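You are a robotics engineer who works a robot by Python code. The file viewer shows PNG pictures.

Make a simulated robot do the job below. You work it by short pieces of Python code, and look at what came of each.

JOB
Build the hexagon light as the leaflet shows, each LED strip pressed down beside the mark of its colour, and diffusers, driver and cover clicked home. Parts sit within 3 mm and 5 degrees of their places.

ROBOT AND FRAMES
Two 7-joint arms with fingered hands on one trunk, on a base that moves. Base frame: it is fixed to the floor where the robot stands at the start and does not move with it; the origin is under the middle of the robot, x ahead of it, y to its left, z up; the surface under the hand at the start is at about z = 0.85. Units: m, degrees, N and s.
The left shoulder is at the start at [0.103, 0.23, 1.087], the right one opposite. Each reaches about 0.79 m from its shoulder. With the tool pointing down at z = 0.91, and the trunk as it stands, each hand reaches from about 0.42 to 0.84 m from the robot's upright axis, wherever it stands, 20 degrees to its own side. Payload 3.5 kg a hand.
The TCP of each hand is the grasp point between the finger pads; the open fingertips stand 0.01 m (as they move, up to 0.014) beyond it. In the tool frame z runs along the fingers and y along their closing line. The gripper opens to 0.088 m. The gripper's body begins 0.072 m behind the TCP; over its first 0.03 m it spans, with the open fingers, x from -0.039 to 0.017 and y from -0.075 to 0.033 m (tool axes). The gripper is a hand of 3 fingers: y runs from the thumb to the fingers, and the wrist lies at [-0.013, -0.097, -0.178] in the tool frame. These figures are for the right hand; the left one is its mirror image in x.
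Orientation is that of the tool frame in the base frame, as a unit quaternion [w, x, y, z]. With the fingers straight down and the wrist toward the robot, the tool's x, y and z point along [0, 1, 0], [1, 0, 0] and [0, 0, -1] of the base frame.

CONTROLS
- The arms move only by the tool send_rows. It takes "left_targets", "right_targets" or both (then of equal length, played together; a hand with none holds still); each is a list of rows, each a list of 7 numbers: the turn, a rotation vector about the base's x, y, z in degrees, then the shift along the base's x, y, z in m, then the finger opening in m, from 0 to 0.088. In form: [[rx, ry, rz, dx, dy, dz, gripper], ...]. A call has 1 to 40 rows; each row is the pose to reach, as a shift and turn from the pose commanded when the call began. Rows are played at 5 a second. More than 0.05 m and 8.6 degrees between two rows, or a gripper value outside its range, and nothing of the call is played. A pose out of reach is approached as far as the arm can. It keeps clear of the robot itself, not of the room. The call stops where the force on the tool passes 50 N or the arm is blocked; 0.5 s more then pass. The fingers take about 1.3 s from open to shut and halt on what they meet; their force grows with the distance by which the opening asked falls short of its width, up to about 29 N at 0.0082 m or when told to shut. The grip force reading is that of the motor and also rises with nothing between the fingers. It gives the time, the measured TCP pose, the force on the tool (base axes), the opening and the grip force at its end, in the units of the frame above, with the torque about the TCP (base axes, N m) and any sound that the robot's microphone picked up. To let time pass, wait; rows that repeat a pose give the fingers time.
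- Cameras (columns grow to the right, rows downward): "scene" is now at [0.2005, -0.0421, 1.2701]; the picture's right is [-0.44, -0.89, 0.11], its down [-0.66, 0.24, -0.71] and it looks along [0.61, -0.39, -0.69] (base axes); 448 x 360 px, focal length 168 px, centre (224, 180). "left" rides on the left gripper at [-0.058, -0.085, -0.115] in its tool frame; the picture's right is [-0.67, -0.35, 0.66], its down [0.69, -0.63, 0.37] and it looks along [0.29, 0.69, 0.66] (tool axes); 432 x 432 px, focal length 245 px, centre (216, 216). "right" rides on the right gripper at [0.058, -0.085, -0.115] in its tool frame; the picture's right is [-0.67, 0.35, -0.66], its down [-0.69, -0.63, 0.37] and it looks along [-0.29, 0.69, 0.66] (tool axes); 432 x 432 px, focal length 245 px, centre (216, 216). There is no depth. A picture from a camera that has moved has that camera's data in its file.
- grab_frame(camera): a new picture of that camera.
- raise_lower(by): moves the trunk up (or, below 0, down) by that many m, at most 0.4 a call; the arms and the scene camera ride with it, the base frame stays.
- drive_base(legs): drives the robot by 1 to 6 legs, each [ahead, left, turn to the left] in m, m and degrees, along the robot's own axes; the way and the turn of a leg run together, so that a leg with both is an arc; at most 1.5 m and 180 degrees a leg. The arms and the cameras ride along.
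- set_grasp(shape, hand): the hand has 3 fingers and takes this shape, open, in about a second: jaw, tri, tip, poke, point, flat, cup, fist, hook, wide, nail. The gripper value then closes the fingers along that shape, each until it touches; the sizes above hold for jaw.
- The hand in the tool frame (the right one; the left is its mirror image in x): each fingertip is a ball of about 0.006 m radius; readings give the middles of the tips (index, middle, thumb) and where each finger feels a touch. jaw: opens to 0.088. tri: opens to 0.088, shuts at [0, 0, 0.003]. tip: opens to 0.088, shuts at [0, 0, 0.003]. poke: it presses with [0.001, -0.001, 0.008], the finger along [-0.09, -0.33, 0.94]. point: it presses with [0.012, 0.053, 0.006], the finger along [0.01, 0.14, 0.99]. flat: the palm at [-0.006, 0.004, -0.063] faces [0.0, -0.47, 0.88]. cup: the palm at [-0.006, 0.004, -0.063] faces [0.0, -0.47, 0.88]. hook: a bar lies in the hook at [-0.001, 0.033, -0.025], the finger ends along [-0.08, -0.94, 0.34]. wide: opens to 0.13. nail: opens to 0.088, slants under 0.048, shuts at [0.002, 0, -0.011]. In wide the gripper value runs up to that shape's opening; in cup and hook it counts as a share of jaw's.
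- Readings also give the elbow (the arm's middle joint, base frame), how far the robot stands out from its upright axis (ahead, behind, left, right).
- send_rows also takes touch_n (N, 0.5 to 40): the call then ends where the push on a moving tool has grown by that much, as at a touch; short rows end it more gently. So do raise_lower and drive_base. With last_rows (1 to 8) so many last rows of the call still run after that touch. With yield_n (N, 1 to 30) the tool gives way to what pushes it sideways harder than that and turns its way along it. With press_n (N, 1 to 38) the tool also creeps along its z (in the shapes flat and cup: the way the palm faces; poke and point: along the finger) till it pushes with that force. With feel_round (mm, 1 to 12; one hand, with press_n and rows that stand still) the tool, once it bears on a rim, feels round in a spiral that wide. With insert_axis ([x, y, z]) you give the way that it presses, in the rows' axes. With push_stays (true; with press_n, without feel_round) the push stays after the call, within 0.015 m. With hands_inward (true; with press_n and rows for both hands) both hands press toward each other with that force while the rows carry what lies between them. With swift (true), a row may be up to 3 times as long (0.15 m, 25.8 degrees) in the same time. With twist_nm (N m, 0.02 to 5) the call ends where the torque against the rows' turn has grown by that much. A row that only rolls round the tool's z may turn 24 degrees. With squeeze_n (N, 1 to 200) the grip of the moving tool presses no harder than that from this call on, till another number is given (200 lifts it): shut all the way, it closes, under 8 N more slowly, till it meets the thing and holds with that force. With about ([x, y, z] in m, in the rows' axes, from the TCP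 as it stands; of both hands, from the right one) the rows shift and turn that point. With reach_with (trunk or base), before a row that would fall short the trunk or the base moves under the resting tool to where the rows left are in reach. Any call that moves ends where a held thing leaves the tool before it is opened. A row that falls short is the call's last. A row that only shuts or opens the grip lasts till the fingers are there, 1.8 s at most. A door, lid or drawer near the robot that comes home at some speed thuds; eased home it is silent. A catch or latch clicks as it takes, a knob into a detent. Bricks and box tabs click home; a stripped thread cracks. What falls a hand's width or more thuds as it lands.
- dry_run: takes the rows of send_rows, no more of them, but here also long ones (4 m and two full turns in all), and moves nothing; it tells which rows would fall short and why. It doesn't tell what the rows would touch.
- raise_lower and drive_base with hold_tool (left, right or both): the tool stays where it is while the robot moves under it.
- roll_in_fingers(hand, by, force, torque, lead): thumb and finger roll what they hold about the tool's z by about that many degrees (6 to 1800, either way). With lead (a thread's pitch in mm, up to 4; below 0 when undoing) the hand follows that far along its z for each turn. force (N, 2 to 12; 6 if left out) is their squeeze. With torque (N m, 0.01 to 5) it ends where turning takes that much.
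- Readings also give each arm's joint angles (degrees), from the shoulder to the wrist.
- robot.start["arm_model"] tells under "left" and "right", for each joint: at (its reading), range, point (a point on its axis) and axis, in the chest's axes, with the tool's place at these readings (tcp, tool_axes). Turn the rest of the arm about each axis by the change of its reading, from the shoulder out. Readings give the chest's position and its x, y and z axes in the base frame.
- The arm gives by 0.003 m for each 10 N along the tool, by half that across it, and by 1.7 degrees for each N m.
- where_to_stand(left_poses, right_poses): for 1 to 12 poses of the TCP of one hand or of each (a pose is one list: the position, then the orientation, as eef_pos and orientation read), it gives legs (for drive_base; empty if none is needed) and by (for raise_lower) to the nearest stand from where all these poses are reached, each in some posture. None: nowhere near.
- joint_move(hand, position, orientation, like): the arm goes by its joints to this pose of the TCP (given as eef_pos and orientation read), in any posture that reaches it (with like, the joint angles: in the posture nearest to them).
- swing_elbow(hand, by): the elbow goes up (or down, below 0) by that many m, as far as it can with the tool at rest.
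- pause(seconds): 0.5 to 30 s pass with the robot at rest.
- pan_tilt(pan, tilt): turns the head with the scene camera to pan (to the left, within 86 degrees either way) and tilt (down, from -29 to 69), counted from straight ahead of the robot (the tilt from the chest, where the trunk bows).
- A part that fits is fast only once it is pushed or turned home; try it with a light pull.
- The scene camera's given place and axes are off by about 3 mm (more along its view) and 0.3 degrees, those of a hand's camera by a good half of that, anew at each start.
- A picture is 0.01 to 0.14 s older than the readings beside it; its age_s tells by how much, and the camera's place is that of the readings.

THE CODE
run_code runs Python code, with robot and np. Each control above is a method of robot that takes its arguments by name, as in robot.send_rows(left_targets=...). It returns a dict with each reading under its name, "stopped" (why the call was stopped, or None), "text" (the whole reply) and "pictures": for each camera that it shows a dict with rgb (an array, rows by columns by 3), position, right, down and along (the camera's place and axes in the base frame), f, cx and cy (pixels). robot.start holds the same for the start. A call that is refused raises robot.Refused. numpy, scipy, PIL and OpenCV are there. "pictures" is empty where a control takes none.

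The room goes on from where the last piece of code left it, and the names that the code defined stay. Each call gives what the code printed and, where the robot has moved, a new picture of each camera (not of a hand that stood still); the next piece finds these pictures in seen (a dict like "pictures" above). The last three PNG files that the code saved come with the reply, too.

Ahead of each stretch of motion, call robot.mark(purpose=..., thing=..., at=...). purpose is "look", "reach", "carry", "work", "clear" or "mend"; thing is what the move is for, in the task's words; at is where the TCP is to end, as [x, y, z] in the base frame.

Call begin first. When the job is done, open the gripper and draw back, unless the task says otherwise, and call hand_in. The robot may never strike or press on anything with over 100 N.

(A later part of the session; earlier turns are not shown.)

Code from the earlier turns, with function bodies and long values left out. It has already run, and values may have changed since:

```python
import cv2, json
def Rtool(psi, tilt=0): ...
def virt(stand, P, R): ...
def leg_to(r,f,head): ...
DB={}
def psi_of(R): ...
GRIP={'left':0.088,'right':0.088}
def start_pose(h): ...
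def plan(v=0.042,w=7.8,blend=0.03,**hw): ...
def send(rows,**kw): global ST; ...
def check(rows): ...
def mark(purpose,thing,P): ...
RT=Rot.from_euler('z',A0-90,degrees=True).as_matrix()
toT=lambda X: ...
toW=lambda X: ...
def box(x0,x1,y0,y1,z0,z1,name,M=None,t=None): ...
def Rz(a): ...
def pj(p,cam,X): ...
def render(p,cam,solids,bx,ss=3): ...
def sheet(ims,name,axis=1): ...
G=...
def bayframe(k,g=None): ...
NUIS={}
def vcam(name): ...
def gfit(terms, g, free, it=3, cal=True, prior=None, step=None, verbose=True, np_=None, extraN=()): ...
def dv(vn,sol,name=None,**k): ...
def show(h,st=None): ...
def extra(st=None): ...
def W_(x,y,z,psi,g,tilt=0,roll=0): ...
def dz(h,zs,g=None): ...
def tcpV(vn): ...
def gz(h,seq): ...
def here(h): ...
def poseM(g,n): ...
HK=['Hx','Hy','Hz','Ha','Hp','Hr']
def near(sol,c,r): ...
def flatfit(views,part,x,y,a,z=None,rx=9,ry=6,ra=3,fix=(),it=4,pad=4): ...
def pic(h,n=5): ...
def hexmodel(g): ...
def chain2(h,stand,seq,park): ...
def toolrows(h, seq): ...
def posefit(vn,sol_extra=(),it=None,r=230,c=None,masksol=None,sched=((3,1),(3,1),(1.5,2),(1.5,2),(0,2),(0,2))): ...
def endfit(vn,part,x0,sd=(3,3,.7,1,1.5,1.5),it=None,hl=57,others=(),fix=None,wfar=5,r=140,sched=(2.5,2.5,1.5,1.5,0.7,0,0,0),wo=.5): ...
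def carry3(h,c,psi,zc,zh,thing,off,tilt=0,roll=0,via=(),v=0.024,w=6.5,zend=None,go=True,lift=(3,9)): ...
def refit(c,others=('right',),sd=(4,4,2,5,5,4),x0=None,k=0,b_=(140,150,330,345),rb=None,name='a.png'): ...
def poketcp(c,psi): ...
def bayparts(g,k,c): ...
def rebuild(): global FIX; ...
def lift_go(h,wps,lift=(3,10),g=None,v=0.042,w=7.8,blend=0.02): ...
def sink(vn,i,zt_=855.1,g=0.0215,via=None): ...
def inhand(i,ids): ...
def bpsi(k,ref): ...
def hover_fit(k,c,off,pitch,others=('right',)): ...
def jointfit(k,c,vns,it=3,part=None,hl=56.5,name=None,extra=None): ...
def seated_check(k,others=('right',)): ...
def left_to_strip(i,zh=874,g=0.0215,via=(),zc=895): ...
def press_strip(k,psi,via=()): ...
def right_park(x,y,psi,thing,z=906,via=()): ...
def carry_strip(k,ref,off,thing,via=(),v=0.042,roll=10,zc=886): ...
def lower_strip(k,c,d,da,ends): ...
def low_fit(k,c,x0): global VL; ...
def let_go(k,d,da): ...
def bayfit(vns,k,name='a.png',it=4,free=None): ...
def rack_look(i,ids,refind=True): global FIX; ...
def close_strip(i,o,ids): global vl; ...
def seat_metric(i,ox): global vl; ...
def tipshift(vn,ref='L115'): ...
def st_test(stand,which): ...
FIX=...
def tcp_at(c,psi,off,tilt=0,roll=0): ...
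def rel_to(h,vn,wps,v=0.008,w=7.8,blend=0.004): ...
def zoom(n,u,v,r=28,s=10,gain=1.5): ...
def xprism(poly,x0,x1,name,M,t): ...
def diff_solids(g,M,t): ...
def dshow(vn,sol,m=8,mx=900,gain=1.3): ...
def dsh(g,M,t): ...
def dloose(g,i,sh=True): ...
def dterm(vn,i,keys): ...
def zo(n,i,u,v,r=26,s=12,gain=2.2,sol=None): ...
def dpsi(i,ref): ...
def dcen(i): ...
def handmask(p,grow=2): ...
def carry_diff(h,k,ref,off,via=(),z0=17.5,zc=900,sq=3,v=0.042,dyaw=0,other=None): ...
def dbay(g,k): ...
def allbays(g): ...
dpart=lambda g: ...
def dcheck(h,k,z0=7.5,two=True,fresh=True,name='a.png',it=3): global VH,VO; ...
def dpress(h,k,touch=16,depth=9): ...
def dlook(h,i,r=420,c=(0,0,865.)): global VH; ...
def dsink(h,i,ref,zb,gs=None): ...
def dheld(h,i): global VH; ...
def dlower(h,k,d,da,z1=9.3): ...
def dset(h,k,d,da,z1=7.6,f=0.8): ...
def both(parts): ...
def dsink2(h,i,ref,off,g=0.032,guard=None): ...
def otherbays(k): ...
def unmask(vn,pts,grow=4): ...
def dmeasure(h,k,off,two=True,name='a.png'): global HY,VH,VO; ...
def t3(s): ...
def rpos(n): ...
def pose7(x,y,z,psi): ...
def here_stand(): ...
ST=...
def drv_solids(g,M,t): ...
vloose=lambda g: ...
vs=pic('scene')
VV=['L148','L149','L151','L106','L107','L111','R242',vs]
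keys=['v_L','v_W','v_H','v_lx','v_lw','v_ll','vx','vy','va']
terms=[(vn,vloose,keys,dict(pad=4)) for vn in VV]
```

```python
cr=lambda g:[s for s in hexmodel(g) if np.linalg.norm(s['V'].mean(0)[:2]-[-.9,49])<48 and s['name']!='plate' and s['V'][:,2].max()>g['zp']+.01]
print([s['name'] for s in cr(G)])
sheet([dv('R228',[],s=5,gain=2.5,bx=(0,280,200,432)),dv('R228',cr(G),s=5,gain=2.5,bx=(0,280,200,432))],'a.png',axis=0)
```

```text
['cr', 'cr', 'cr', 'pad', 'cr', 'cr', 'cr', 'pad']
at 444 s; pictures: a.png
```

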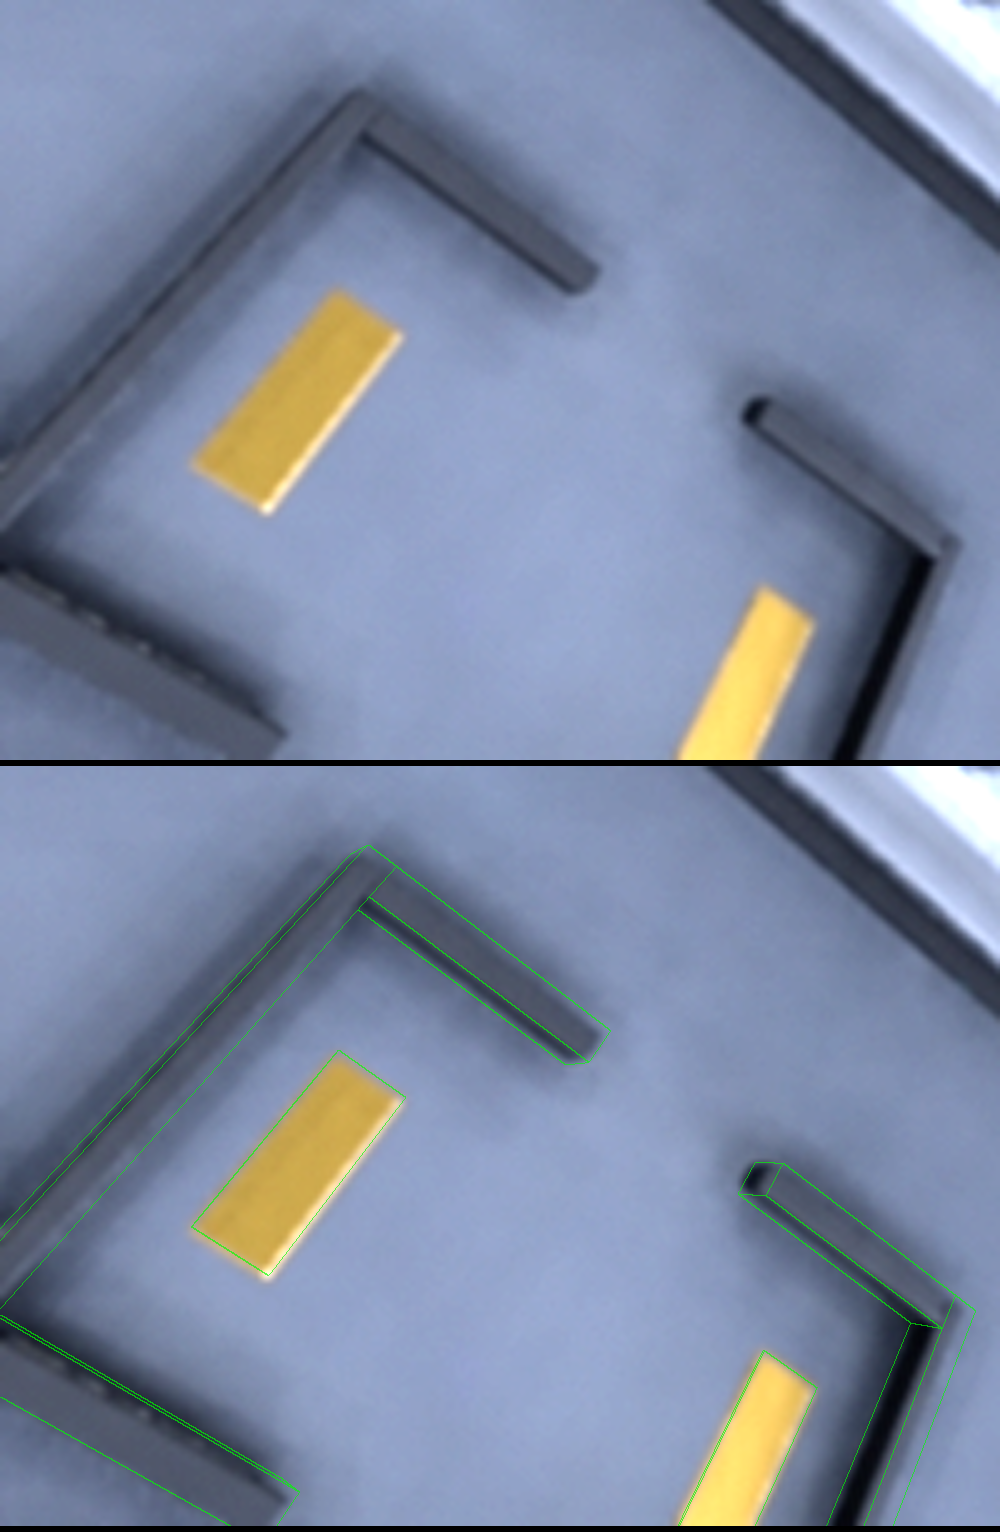

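```python
G.update(dx0=41.1,dw0=18.6,dt=2.6,dh=5.2,dg=13.0); rebuild()
VOFF=np.array([1.7,-1.2,15.0]); vcen=lambda:np.array([G['vx'],G['vy'],G['zt']]); psi=G['va']-180; T=tcp_at(vcen(),psi,VOFF)
L=plan(v=0.04,w=7,blend=0.015,left=[W_(T[0]+12,T[1]+5,902,psi,0.047),W_(T[0],T[1],888,psi,0.047)])['left_targets']
Rr=gz('right',[(5,0.),(13,0.008),(21,0.02),(26,0.032),(28,0.04)])['right_targets']
rows=both({'left':L,'right':Rr}); o=check(rows)
def vlook(show_=True):
    global VH
    VH=pic('left'); posefit(VH,vloose(G),c=np.array([-100,0,865.]),r=420)
    e,sol=flatfit([VH],drv_solids,G['vx'],G['vy'],G['va'],rx=3,ry=3,ra=2); G['vx'],G['vy'],G['va']=e
    P,R=tcpV(VH); o=R.T@(vcen()-P); print(VH,'tcp',P.round(1),'in hand',o.round(2),'yaw %.2f'%((e[2]-psi_of(RT@R)+90)%180-90)); sheet([dshow(VH,sol)],'a.png'); return o
if 'every row' in o['text']:
    mark('reach','driver',toW(T)); send(rows); vlook()
```

```text
8 rows; every row is in reach
left cam [-473.   -62.6  886.6] rd [-473.5  -61.5  885.8] psi -105.36 zax [0.25 0.08] w 0.0458 ff 0.0 F [0.5 0.  0.4] Tq [ 0.01  0.01 -0.04] q [89, 28, -46, 48, 160, -144, -45] stop None t 447.9
right cam [105.6  59.3 917.1] rd [107.   58.9 918.1] psi 122.68 zax [-0.3   0.11] w 0.0395 ff 0.0 F [-0.2  0.1  0.7] Tq [-0.03 -0.    0.01] q [-30, 75, 54, 114, 161, -113, -36] stop None t 447.9
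fit [-475.2   -60.07   75.04] last [ 0.02 -0.01 -0.03] rms [3.7]
L247 tcp [-473.1  -62.8  887.5] in hand [ 1.88 -2.9  38.61] yaw 0.46
at 448 s; pictures: scene, right, left, a.png
```

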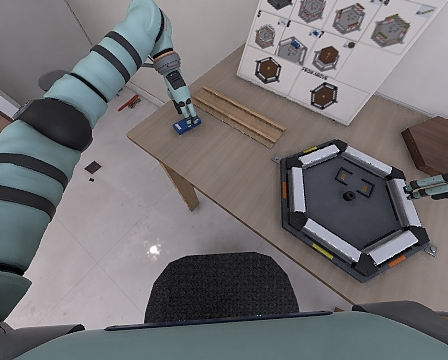

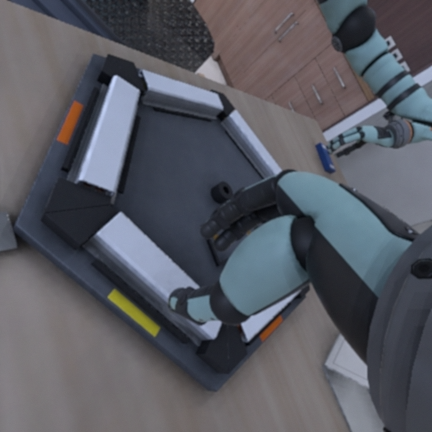

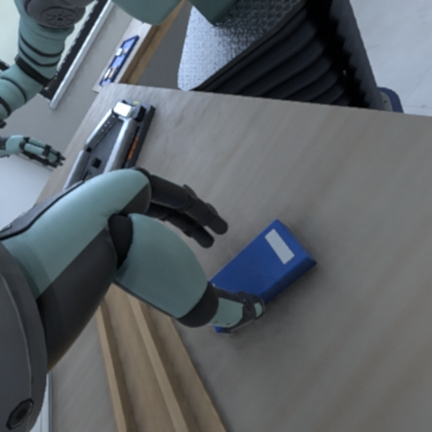

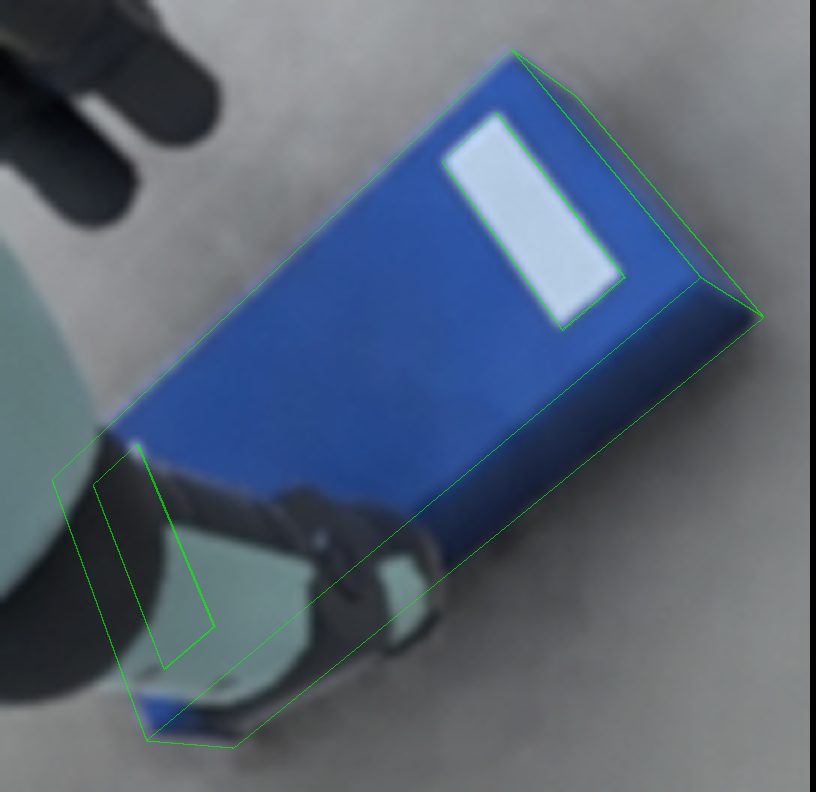

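```python
psi=G['va']-180; T=tcp_at(vcen(),psi,(1.7,-1.2,14.4)); g=0.045; r=np.array(rel_to('left',VH,[W_(*T,psi,g)],v=0.05)['left_targets'][-1])
rows={'left_targets':[[float(v) for v in np.r_[r[:5]*a,r[5]*b,g]] for a,b in [(.7,.2),(1,.48),(1,.75),(1,.93),(1,1)]]}; o=check(rows)
if 'every row' in o['text']: mark('reach','driver',toW(T)); send(rows); vlook()
```

```text
5 rows; every row is in reach
left cam [-474.9  -63.5  862.7] rd [-475.3  -63.9  863.9] psi -104.86 zax [-0.28 -0.27] w 0.0448 ff 0.1 F [ 0.5 -0.4  0.4] Tq [ 0.01  0.03 -0.03] q [87, 27, -45, 48, 155, -143, -47] stop None t 449.8
fit [-475.55  -60.27   74.56] last [ 0.    0.   -0.01] rms [3.4]
L248 tcp [-475.1  -63.7  864.1] in hand [ 3.19 -1.31 15.22] yaw -0.53
at 450 s; pictures: scene, left, a.png
```

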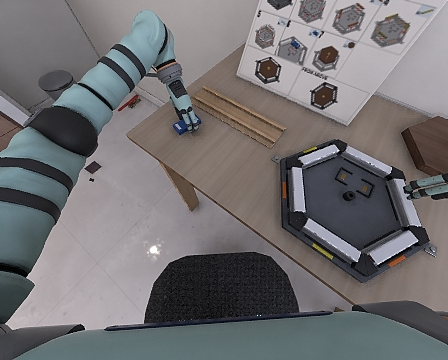

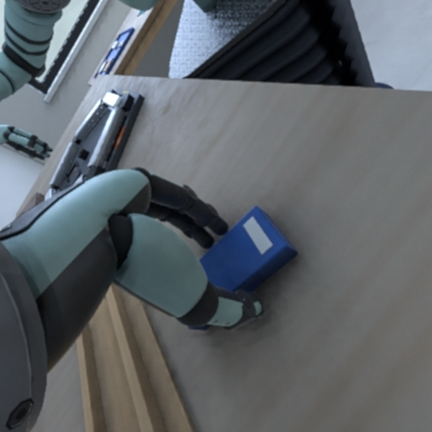

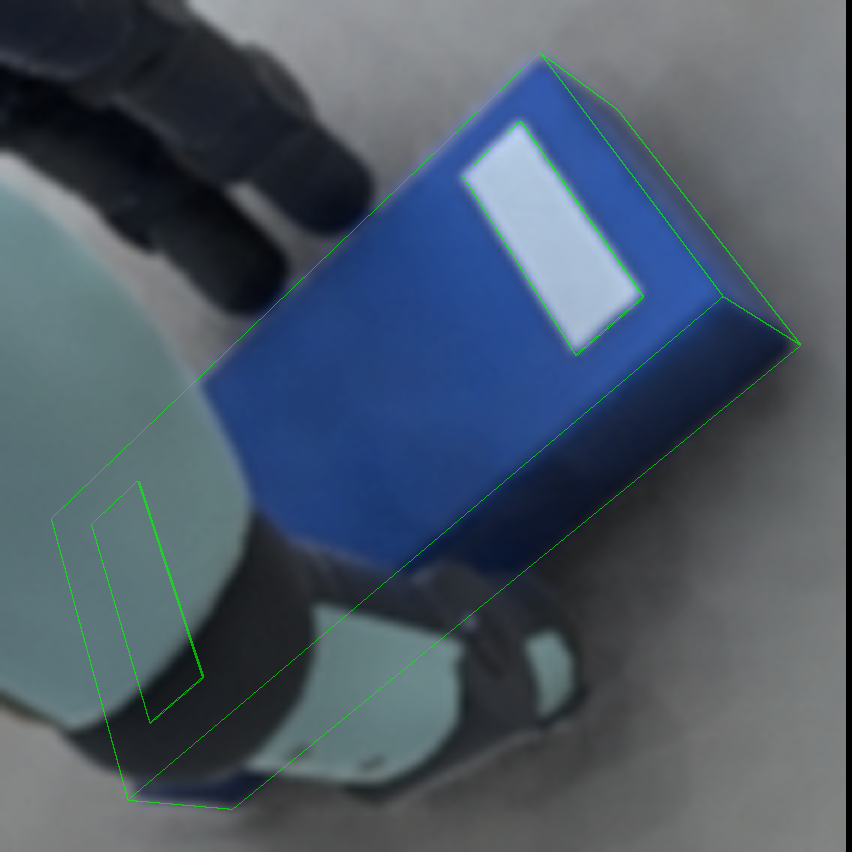

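```python
send(toolrows('left',[(1.3,0,-0.5,0.041),(1.3,0,-0.5,0.0)]),squeeze_n=7); print(ST['left_fingertips']); HOFF=vlook()
for s in [(-.05,-.44,0),(-.05,-.44,8),(-.03,-.43,0),(-.06,-.44,15)]:
    print(s)
    a=40-s[2]; Q=Rz(-a)[:2,:2]; c0=np.array(here_stand()[:2]); pl=Q@(np.array([-.475,-.061])-c0)+s[:2]; pr=Q@(np.array([.107,.06])-c0)+s[:2]
    print('   drv',chain2('left',s,[(*pl,.905,-105-a),(pl[0]/2,.08,.915,-70),(0,.05,.915,0),(0,.05,.875,0)],(.17,.08,.915,90)))
    for ps in (0,30,60):
        print('   cov',ps,chain2('right',s,[(*pr,.917,122-a),(.17,.08,.915,90),(.19,.31,.93,ps),(.19,.31,.885,ps),(.19,.31,.94,ps),(0,0,.94,ps),(0,0,.89,ps)],(-.25,0,.915,-60)))
```

```text
left cam [-474.3  -63.3  862.9] rd [-474.   -61.4  862.6] psi -104.82 zax [-0.27 -0.34] w 0.032 ff 7.4 F [ 0.   0.7 -0.5] Tq [0.01 0.02 0.  ] q [87, 27, -45, 48, 155, -143, -47] stop None t 451.3
    {'left_touch': [[-0.0051, 0.0181, 0.0031], [0.0089, 0.0171, 0.0029], [0.0, -0.0184, 0.0018]]}
[[-0.0049, 0.0211, 0.0031], [0.0093, 0.0219, 0.003], [-0.0001, -0.0224, 0.0015]]
fit [-474.34  -60.62   74.92] last [ 0.01 -0.   -0.02] rms [3.7]
L249 tcp [-474.6  -63.2  863.6] in hand [ 2.65 -0.34 14.72] yaw -0.21
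(-0.05, -0.44, 0)
   drv ok
   cov 0 ok
   cov 30 ok
   cov 60 row 3, 4, 5 |the arm is stretched|0.033|4.0|another posture of the arm reaches the last pose
(-0.05, -0.44, 8)
   drv ok
   cov 0 ok
   cov 30 ok
   cov 60 ok
(-0.03, -0.43, 0)
   drv ok
   cov 0 ok
   cov 30 ok
   cov 60 row 3, 4, 5 |the arm is stretched|0.017|2.0|another posture of the arm reaches the last pose
(-0.06, -0.44, 15)
   drv ok
   cov 0 ok
   cov 30 row 6, 7 |joint 4 at its end|0.01|0.0|another posture of the arm reaches the last pose
   cov 60 ok
at 451 s; pictures: scene, left, a.png
```

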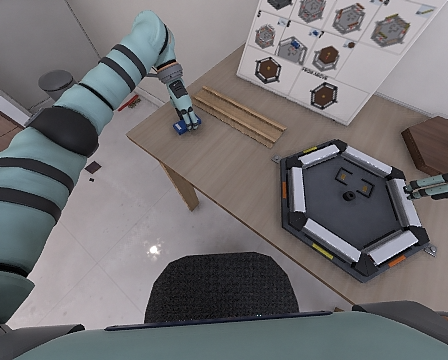

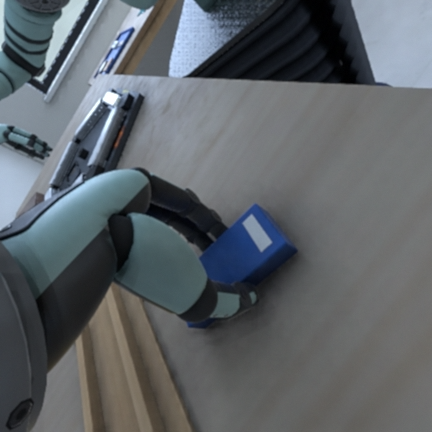

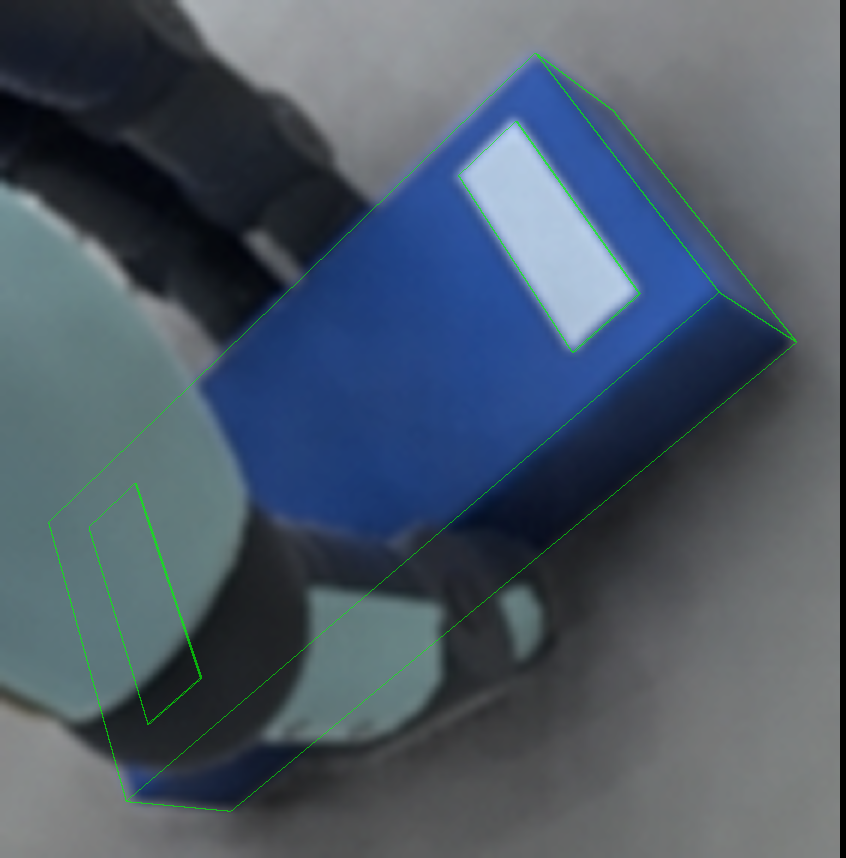

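```python
GOAL=(-0.05,-0.447,8.0)
def cradle(): M,t=bayframe(0); return M@np.array([0,G['dy'],0])+t, G['ha']
cc_,ca_=cradle(); Tc=tcp_at(cc_,ca_,HOFF); print(cc_,Tc)
Pw,Rw=virt(GOAL,toW([Tc[0]-20,Tc[1]-4,914]),Rtool(ca_)); print(toT(Pw),psi_of(Rw))
P,a0=here('left'); R0=start_pose('left')[1]
rows=lift_go('left',[(toW([P[0]+4,P[1]+2,896]),R0,0.),W_((P[0]+toT(Pw)[0])/2,-15,910,-40,0.),(Pw,Rw,0.)],lift=(3,10),g=0.,v=0.04,w=8.2); o=check(rows)
if 'every row' in o['text']:
    mark('carry','driver',toW(Tc)); send(rows,squeeze_n=7)
    if ST['stopped'] is None:
        ST=robot.drive_base(legs=[leg_to(*GOAL)]); print(ST['stopped'],here_stand()); show('left'); show('right'); extra()
```

```text
[ -0.7486  48.8654 860.8409] [  1.9066  49.194  875.5585]
[-275.9067   -7.7465  914.    ] 31.79797815964386
21 rows; every row is in reach
left cam [-278.    -6.8  914.7] rd [-277.5   -6.4  913.6] psi 31.77 zax [-0.43 -0.1 ] w 0.031 ff 6.7 F [-0.2  0.8  0.1] Tq [-0.03 -0.03 -0.05] q [100, 21, -67, 101, 90, -119, 127] stop None t 456.0
    {'left_touch': [[-0.0051, 0.016, 0.0024], [0.0084, 0.0175, 0.0036], [-0.0004, -0.0189, 0.0026]]}
None (np.float64(-0.05180290175983644), np.float64(-0.4498628228352069), 8.2)
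left cam [-18.1  45.7 913.8] rd [-16.4  47.4 914.2] psi -0.14 zax [-0.41 -0.05] w 0.031 ff 6.8 F [ 0.1 -0.2  0. ] Tq [-0.01 -0.03  0.01] q [100, 21, -67, 100, 90, -118, 126] stop None t 458.0
right cam [ 341.7 -100.8  917.8] rd [341.1 -98.7 917.3] psi 90.73 zax [-0.07  0.31] w 0.0395 ff 0.0 F [ 0.8 -1.  -0.3] Tq [0.05 0.02 0.04] q [-30, 75, 54, 115, 161, -112, -36] stop None t 458.0
    {'left_touch': [[-0.0056, 0.0168, 0.0025], [0.0087, 0.0171, 0.0039], [0.0006, -0.0188, 0.0032]]}
at 458 s; pictures: scene, right, left
```

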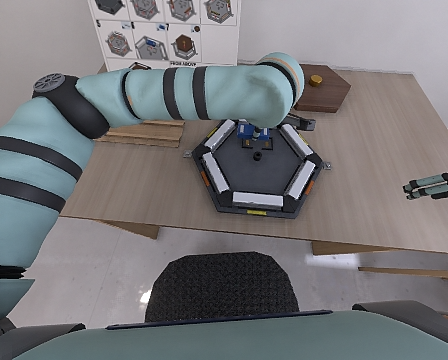

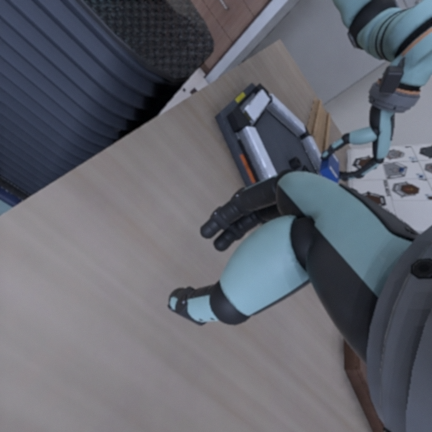

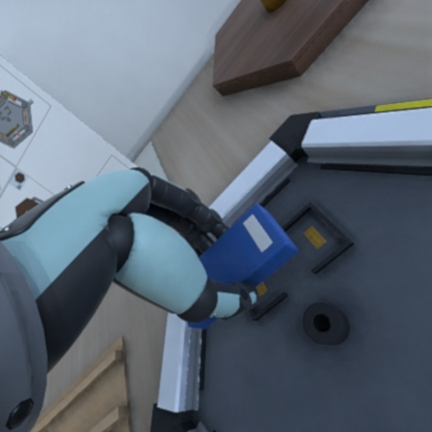

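```python
VH=pic('left'); P,R=tcpV(VH); s0=drv_solids(G,Rz(psi_of(RT@R)),P+R@HOFF); posefit(VH,s0); print(NUIS[VH].round(2))
T=tcp_at(cc_+[0,0,12],ca_,HOFF)
L=rel_to('left',VH,[W_(T[0],T[1],902,ca_,0.),W_(*T,ca_,0.)],v=0.008,blend=0.01)['left_targets']
Rr=plan(v=0.04,right=[W_(195,115,920,80,0.045)])['right_targets']
rows=both({'left':L,'right':Rr}); o=check(rows); print(len(L),len(Rr))
vpart=lambda g:drv_solids(g,*poseM(g,'H'))
def vmeasure(off,name='a.png',it=3,it0=True):
    global VH,VO
    VH=pic('left'); P,R=tcpV(VH); ps=psi_of(RT@R); s0=drv_solids(G,Rz(ps),P+R@off); posefit(VH,s0); VO=pic('right'); posefit(VO,s0,c=np.array([0,0,865.]),r=300); P,R=tcpV(VH); vns=[VH,VO]
    endfit(VH,drv_solids,[*(P+R@off),ps,0,0],sd=(1.5,1.5,1,2,3,4),hl=40,wfar=1,others=[VO],sched=(1.5,1.5,0.7,0,0))
    terms=[]; B=near(hexmodel(G)+FIX,cc_,150)
    for vn in vns:
        terms.append((vn,lambda g:B+vpart(g),list(HK),dict(focus=vpart,pad=4)))
        lab,_=render(DB[vn],vcam(vn),vpart(G),(0,0,432,432),1); mk=cv2.dilate((lab>0).astype(np.uint8),np.ones((7,7),np.uint8))>0
        terms.append((vn,lambda g:near(hexmodel(g)+FIX,cc_,230),[],dict(pad=4,mask=mk)))
    gfit(terms,G,list(HK),it=it,cal=False,prior={q:(G[q],s) for q,s in zip(HK,(1.5,1.5,1.5,1.5,2,3))},np_=np.array([1.,1,1,.08,.08,.08]),step={'Ha':.4,'Hp':.5,'Hr':1.},verbose=0)
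    Mh,th=poseM(G,'H'); d=Rz(ca_).T@(th-cc_); da=(G['Ha']-ca_+90)%180-90; P,R=tcpV(VH); o=R.T@(th-P)
    print('driver vs cradle',d.round(2),'yaw %.2f pitch %.2f roll %.2f'%(da,G['Hp'],G['Hr']),'in hand',o.round(2))
    ims=[]
    for vn in vns:
        q=np.vstack([pj(DB[vn],vcam(vn),s['V'])[0] for s in vpart(G)+cr(G)]); b=np.r_[q.min(0)-10,q.max(0)+10].astype(int).clip(0,432); s=int(min(10,950/max(b[2]-b[0],b[3]-b[1])))
        ims.append(dv(vn,B+vpart(G),s=s,gain=2.0,bx=tuple(b)))
    sheet(ims,name); return d,da,o
if 'every row' in o['text']:
    mark('carry','driver',toW(Tc)); send(rows); d,da,HOFF=vmeasure(HOFF)
```

```text
[-0.56 -1.06 -0.68  0.03 -0.14  0.16]
8 rows; every row is in reach
7 8
left cam [  1.9  49.4 887.5] rd [  2.7  48.2 887.2] psi -0.17 zax [0.01 0.03] w 0.0295 ff 7.4 F [-0.2 -0.5  0.1] Tq [ 0.   -0.01 -0.01] q [98, 17, -68, 97, 86, -116, 126] stop None t 460.2
right cam [194.3 116.1 920.8] rd [194.6 117.  920.8] psi 80.40 zax [ 0.05 -0.25] w 0.0441 ff 0.1 F [ 0.4 -0.1  0.3] Tq [ 0.02 -0.01  0.01] q [55, 79, -26, 93, 140, -92, -20] stop None t 460.2
    {'left_touch': [[-0.0052, 0.0166, 0.0034], [0.0092, 0.0185, 0.0044], [0.0007, -0.0188, 0.003]]}
   in hand [ 1.96 -1.15 14.43] yaw -1.48 last [-0.03  0.02 -0.04  0.04  0.04 -0.03] sd [0.07 0.14 0.1  0.16 0.15 0.38]
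driver vs cradle [ 0.81 -1.04 12.78] yaw -1.43 pitch -1.80 roll 0.95 in hand [ 1.97 -1.03 14.42]
at 460 s; pictures: scene, right, left, a.png
```

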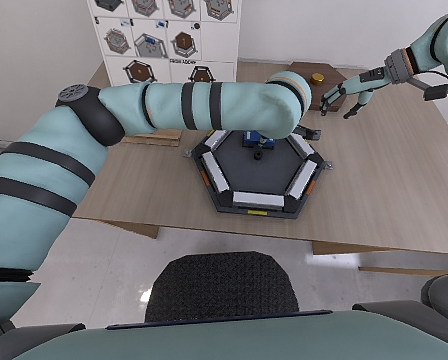

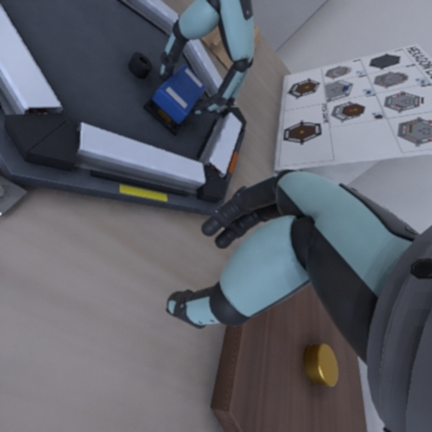

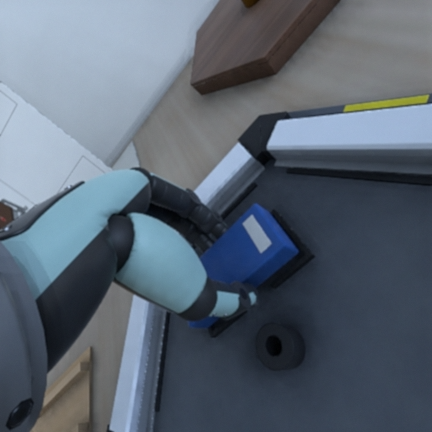

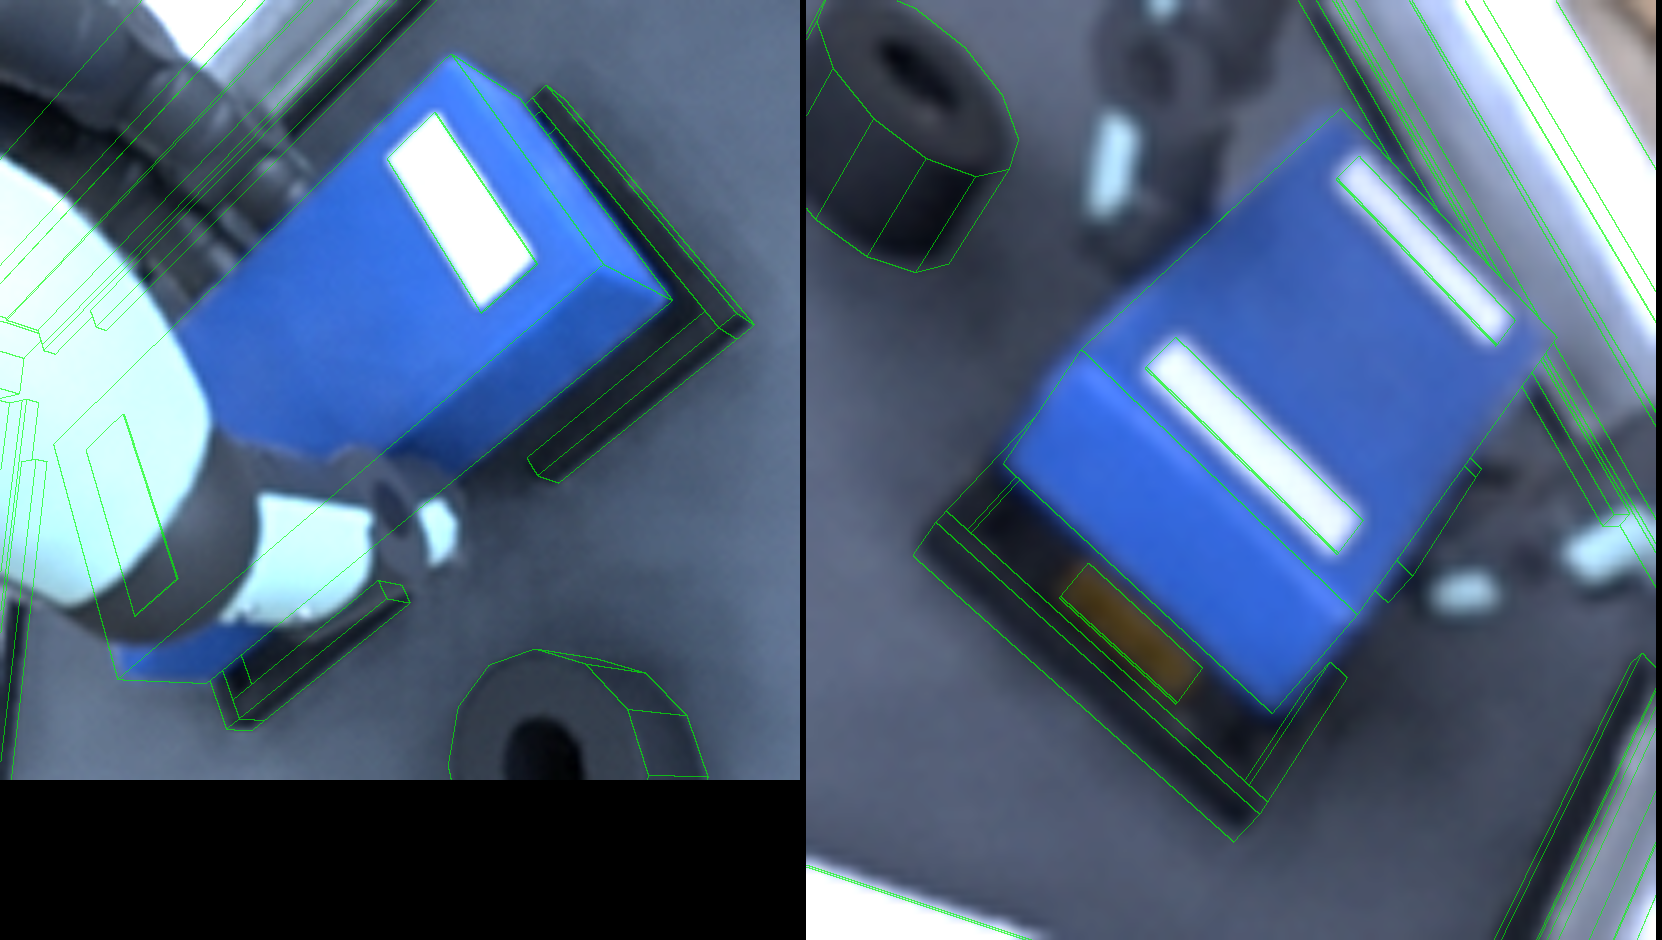

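```python
def vrows(seq):
    # (dx,dy,dz,yaw,pitch[,grip]) in the cradle's axes
    M=Rz(ca_); out=[]
    for s in seq:
        rv=RT@M@np.array([0,s[4],s[3]],float); dd=RT@M@np.array(s[:3],float)/1000; out.append([float(v) for v in np.r_[rv,dd,s[5] if len(s)>5 else GRIP['left']]])
    return {'left_targets':out}
x_,y_,z_,a_,p_=-d[0]+0.35,-d[1],4.4-d[2],-da,1.4
send(vrows([(x_*.8,y_*.8,z_*.25,a_*.8,p_*.8),(x_,y_,z_*.55,a_,p_),(x_,y_,z_*.8,a_,p_),(x_,y_,z_,a_,p_)])); d,da,HOFF=vmeasure(HOFF)
```

```text
left cam [  1.3  50.4 878.6] rd [  2.1  50.5 877.1] psi 1.18 zax [-1.16  0.01] w 0.0295 ff 7.3 F [-0.6 -1.3 -0.1] Tq [ 0.    0.   -0.01] q [98, 16, -70, 96, 86, -117, 127] stop None t 461.5
    {'left_touch': [[-0.0058, 0.0161, 0.0036], [0.0092, 0.0175, 0.0043], [-0.0001, -0.0186, 0.0022]]}
   in hand [ 1.67 -1.21 14.4 ] yaw -1.26 last [ 0.01 -0.01 -0.03 -0.02 -0.08 -0.03] sd [0.1  0.18 0.12 0.18 0.17 0.44]
driver vs cradle [-0.16  0.67  3.68] yaw 0.11 pitch -0.81 roll 1.52 in hand [ 1.82 -0.97 14.33]
at 461 s; pictures: scene, left, a.png
```

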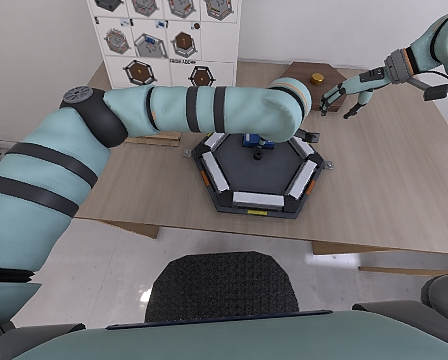

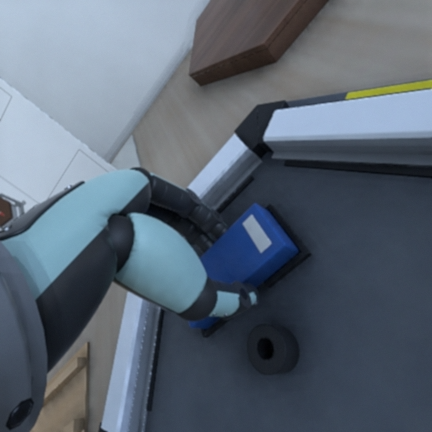

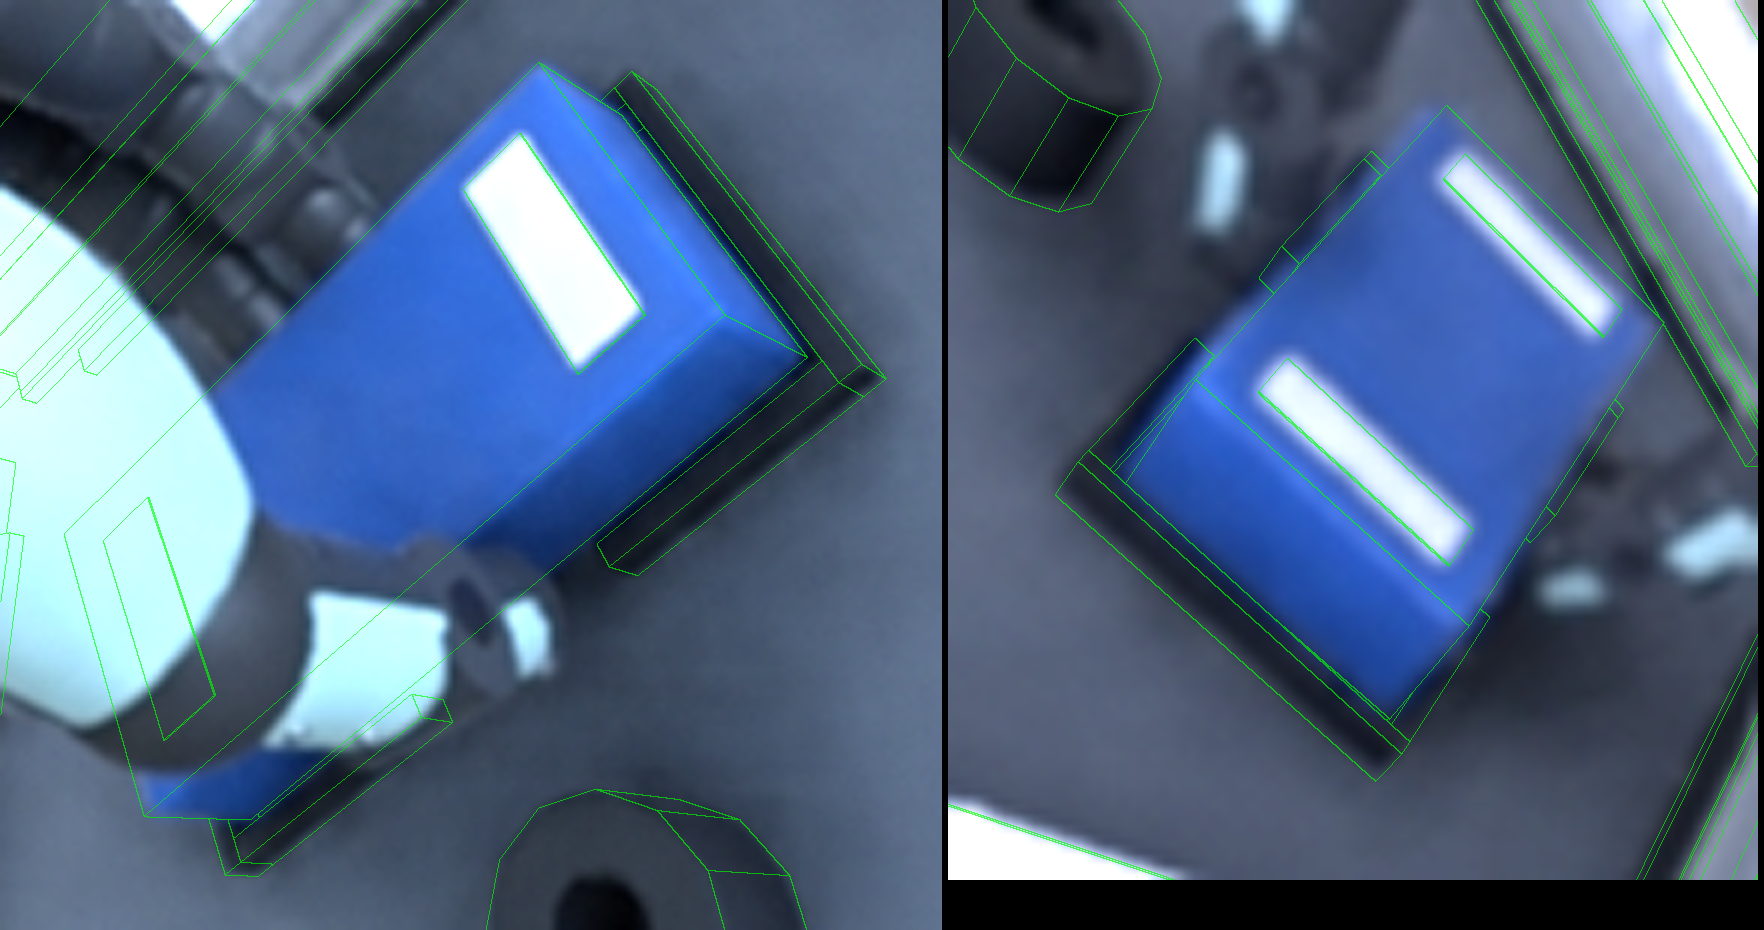

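```python
send(vrows([(0,-0.3,-1.4,0,0),(0,-0.3,-2.4,0,0),(0,-0.3,-2.4,0,0,0.042)])); d,da,o_=vmeasure(HOFF)
```

```text
left cam [  3.3  50.3 875.7] rd [  1.1  51.2 876.2] psi 1.21 zax [-1.1   0.03] w 0.0407 ff 0.0 F [ 0.3  0.1 -0.3] Tq [-0.01  0.04 -0.01] q [98, 16, -70, 96, 85, -117, 128] stop None t 463.0
   in hand [ 1.38 -1.98 13.45] yaw -0.77 last [ 0.01  0.   -0.04  0.05 -0.04 -0.  ] sd [0.1  0.17 0.12 0.2  0.16 0.38]
driver vs cradle [ 0.15 -0.08  2.25] yaw 0.83 pitch -0.13 roll 0.97 in hand [ 1.55 -1.68 13.63]
at 463 s; pictures: scene, left, a.png
```

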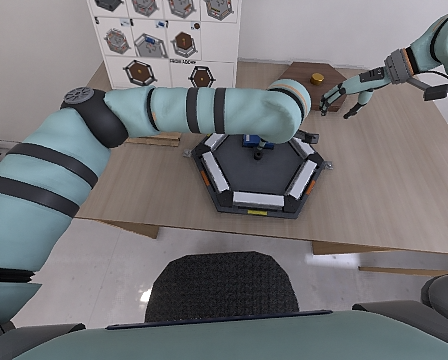

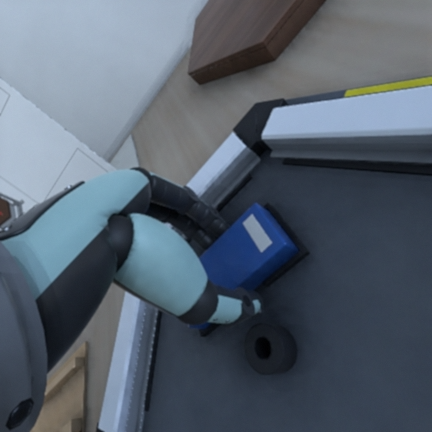

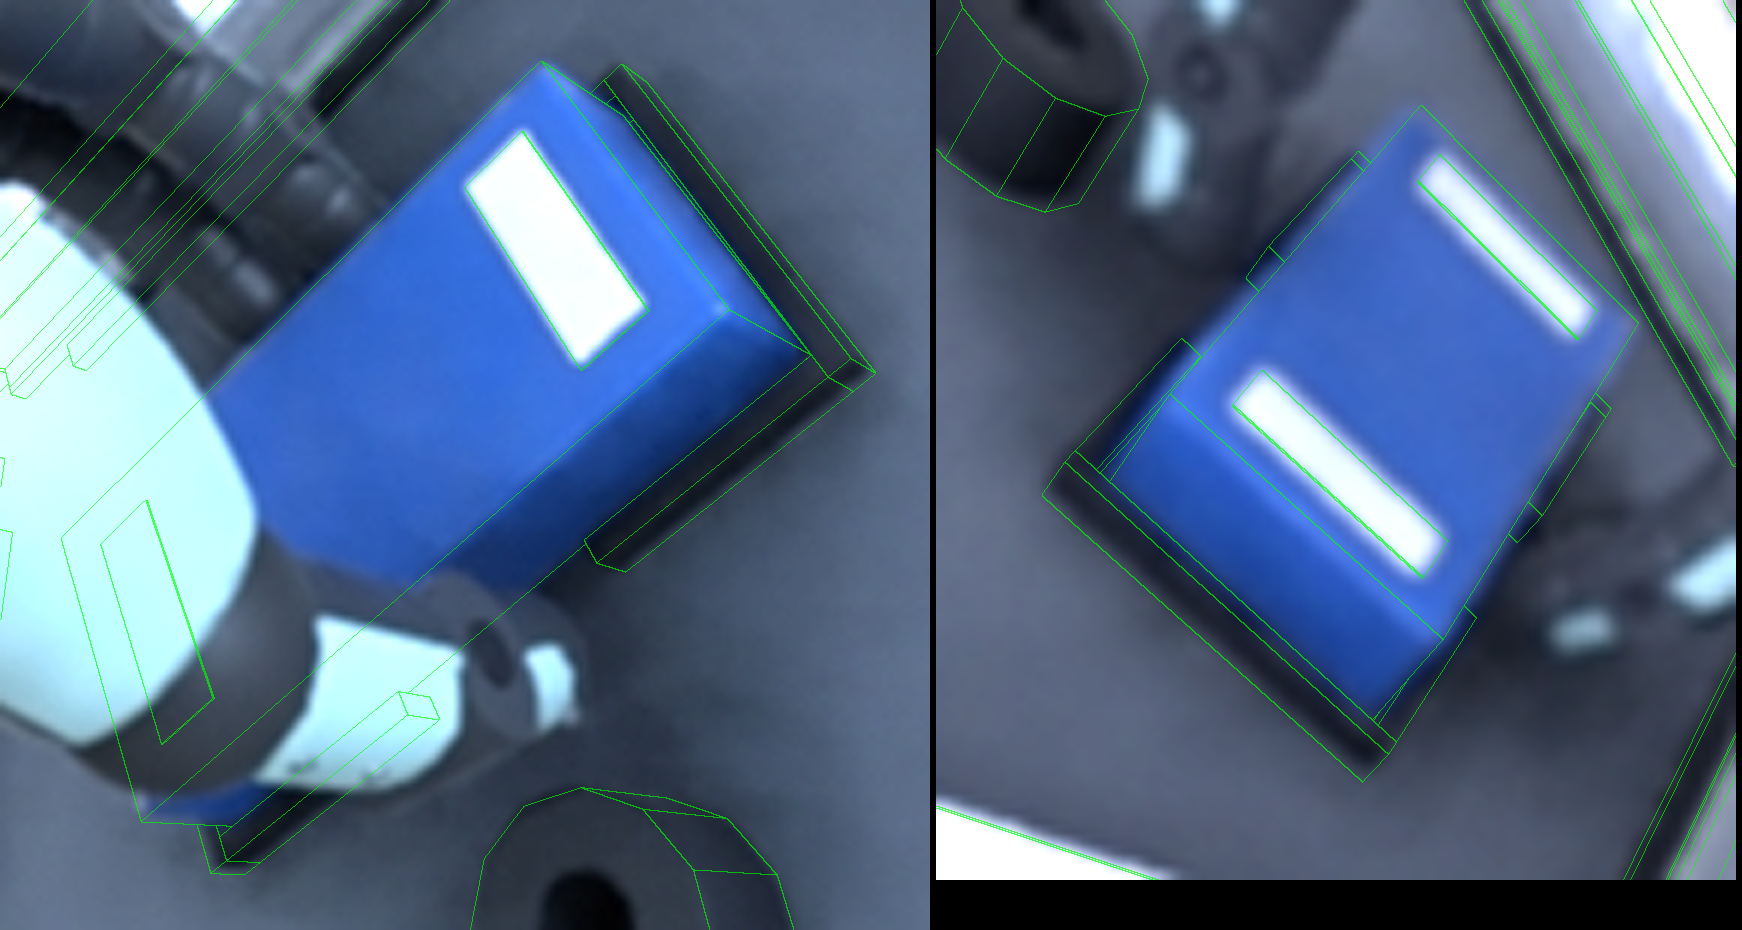

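```python
P,R=tcpV(VH); up=G['zp']+d[2]+G['v_H']+13.5-P[2]; e=Rz(ca_).T@(cc_-(P+R@np.array([0.5,-2.,0]))); print(up,e.round(1))
mark('work','driver',toW([cc_[0],cc_[1],G['zp']+G['v_H']+11]))
send(vrows([(0,0,up*.5,0,0,0.042),(e[0],e[1],up,0,0,0.042),(e[0],e[1],up,0,0,0.0)]),squeeze_n=8)
send(dz('left',[-z for z in np.arange(1.7,14,1.7)]),touch_n=20)
P,R=tcpV(VH); d0=d.copy(); Pn,_=here('left'); d,da,o_=vmeasure(R.T@(cc_+[0,0,.4]-Pn))
```

```text
15.655142863135097 [ -1.6   0.4 -15.9]
left cam [ -1.6  50.3 890.8] rd [ -0.3  50.9 891.5] psi 1.23 zax [-1.24 -0.03] w 0.0 ff 7.6 F [ 0.  -0.1  0. ] Tq [-0.03  0.03  0.03] q [99, 17, -69, 96, 88, -118, 128] stop None t 465.7
left cam [ -1.1  50.7 887.4] rd [  0.9  49.9 886.6] psi 1.36 zax [-1.1  -0.01] w 0.0 ff 7.9 F [ 1.1 -0.3  2.2] Tq [0.02 0.01 0.  ] q [99, 16, -69, 96, 87, -118, 128] stop stopped in row 8 (left hand): the force on the tool changed by as much as was asked; the commanded pose now lies on the row's line, as far along as the tool got t 468.0
    {'heard': 'snap', 'stopped in row 8 (left hand)': "the force on the tool changed by as much as was asked; the commanded pose now lies on the row's line, as far along as the tool got"}
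   in hand [ 0.15 -1.94 26.37] yaw -0.46 last [-0.02 -0.06  0.04  0.02  0.1  -0.26] sd [0.15 0.23 0.23 0.28 0.39 0.54]
driver vs cradle [ 0.54 -0.36  1.27] yaw 0.88 pitch -0.31 roll 1.23 in hand [ 0.03 -1.89 26.46]
at 472 s; pictures: scene, left, a.png
```

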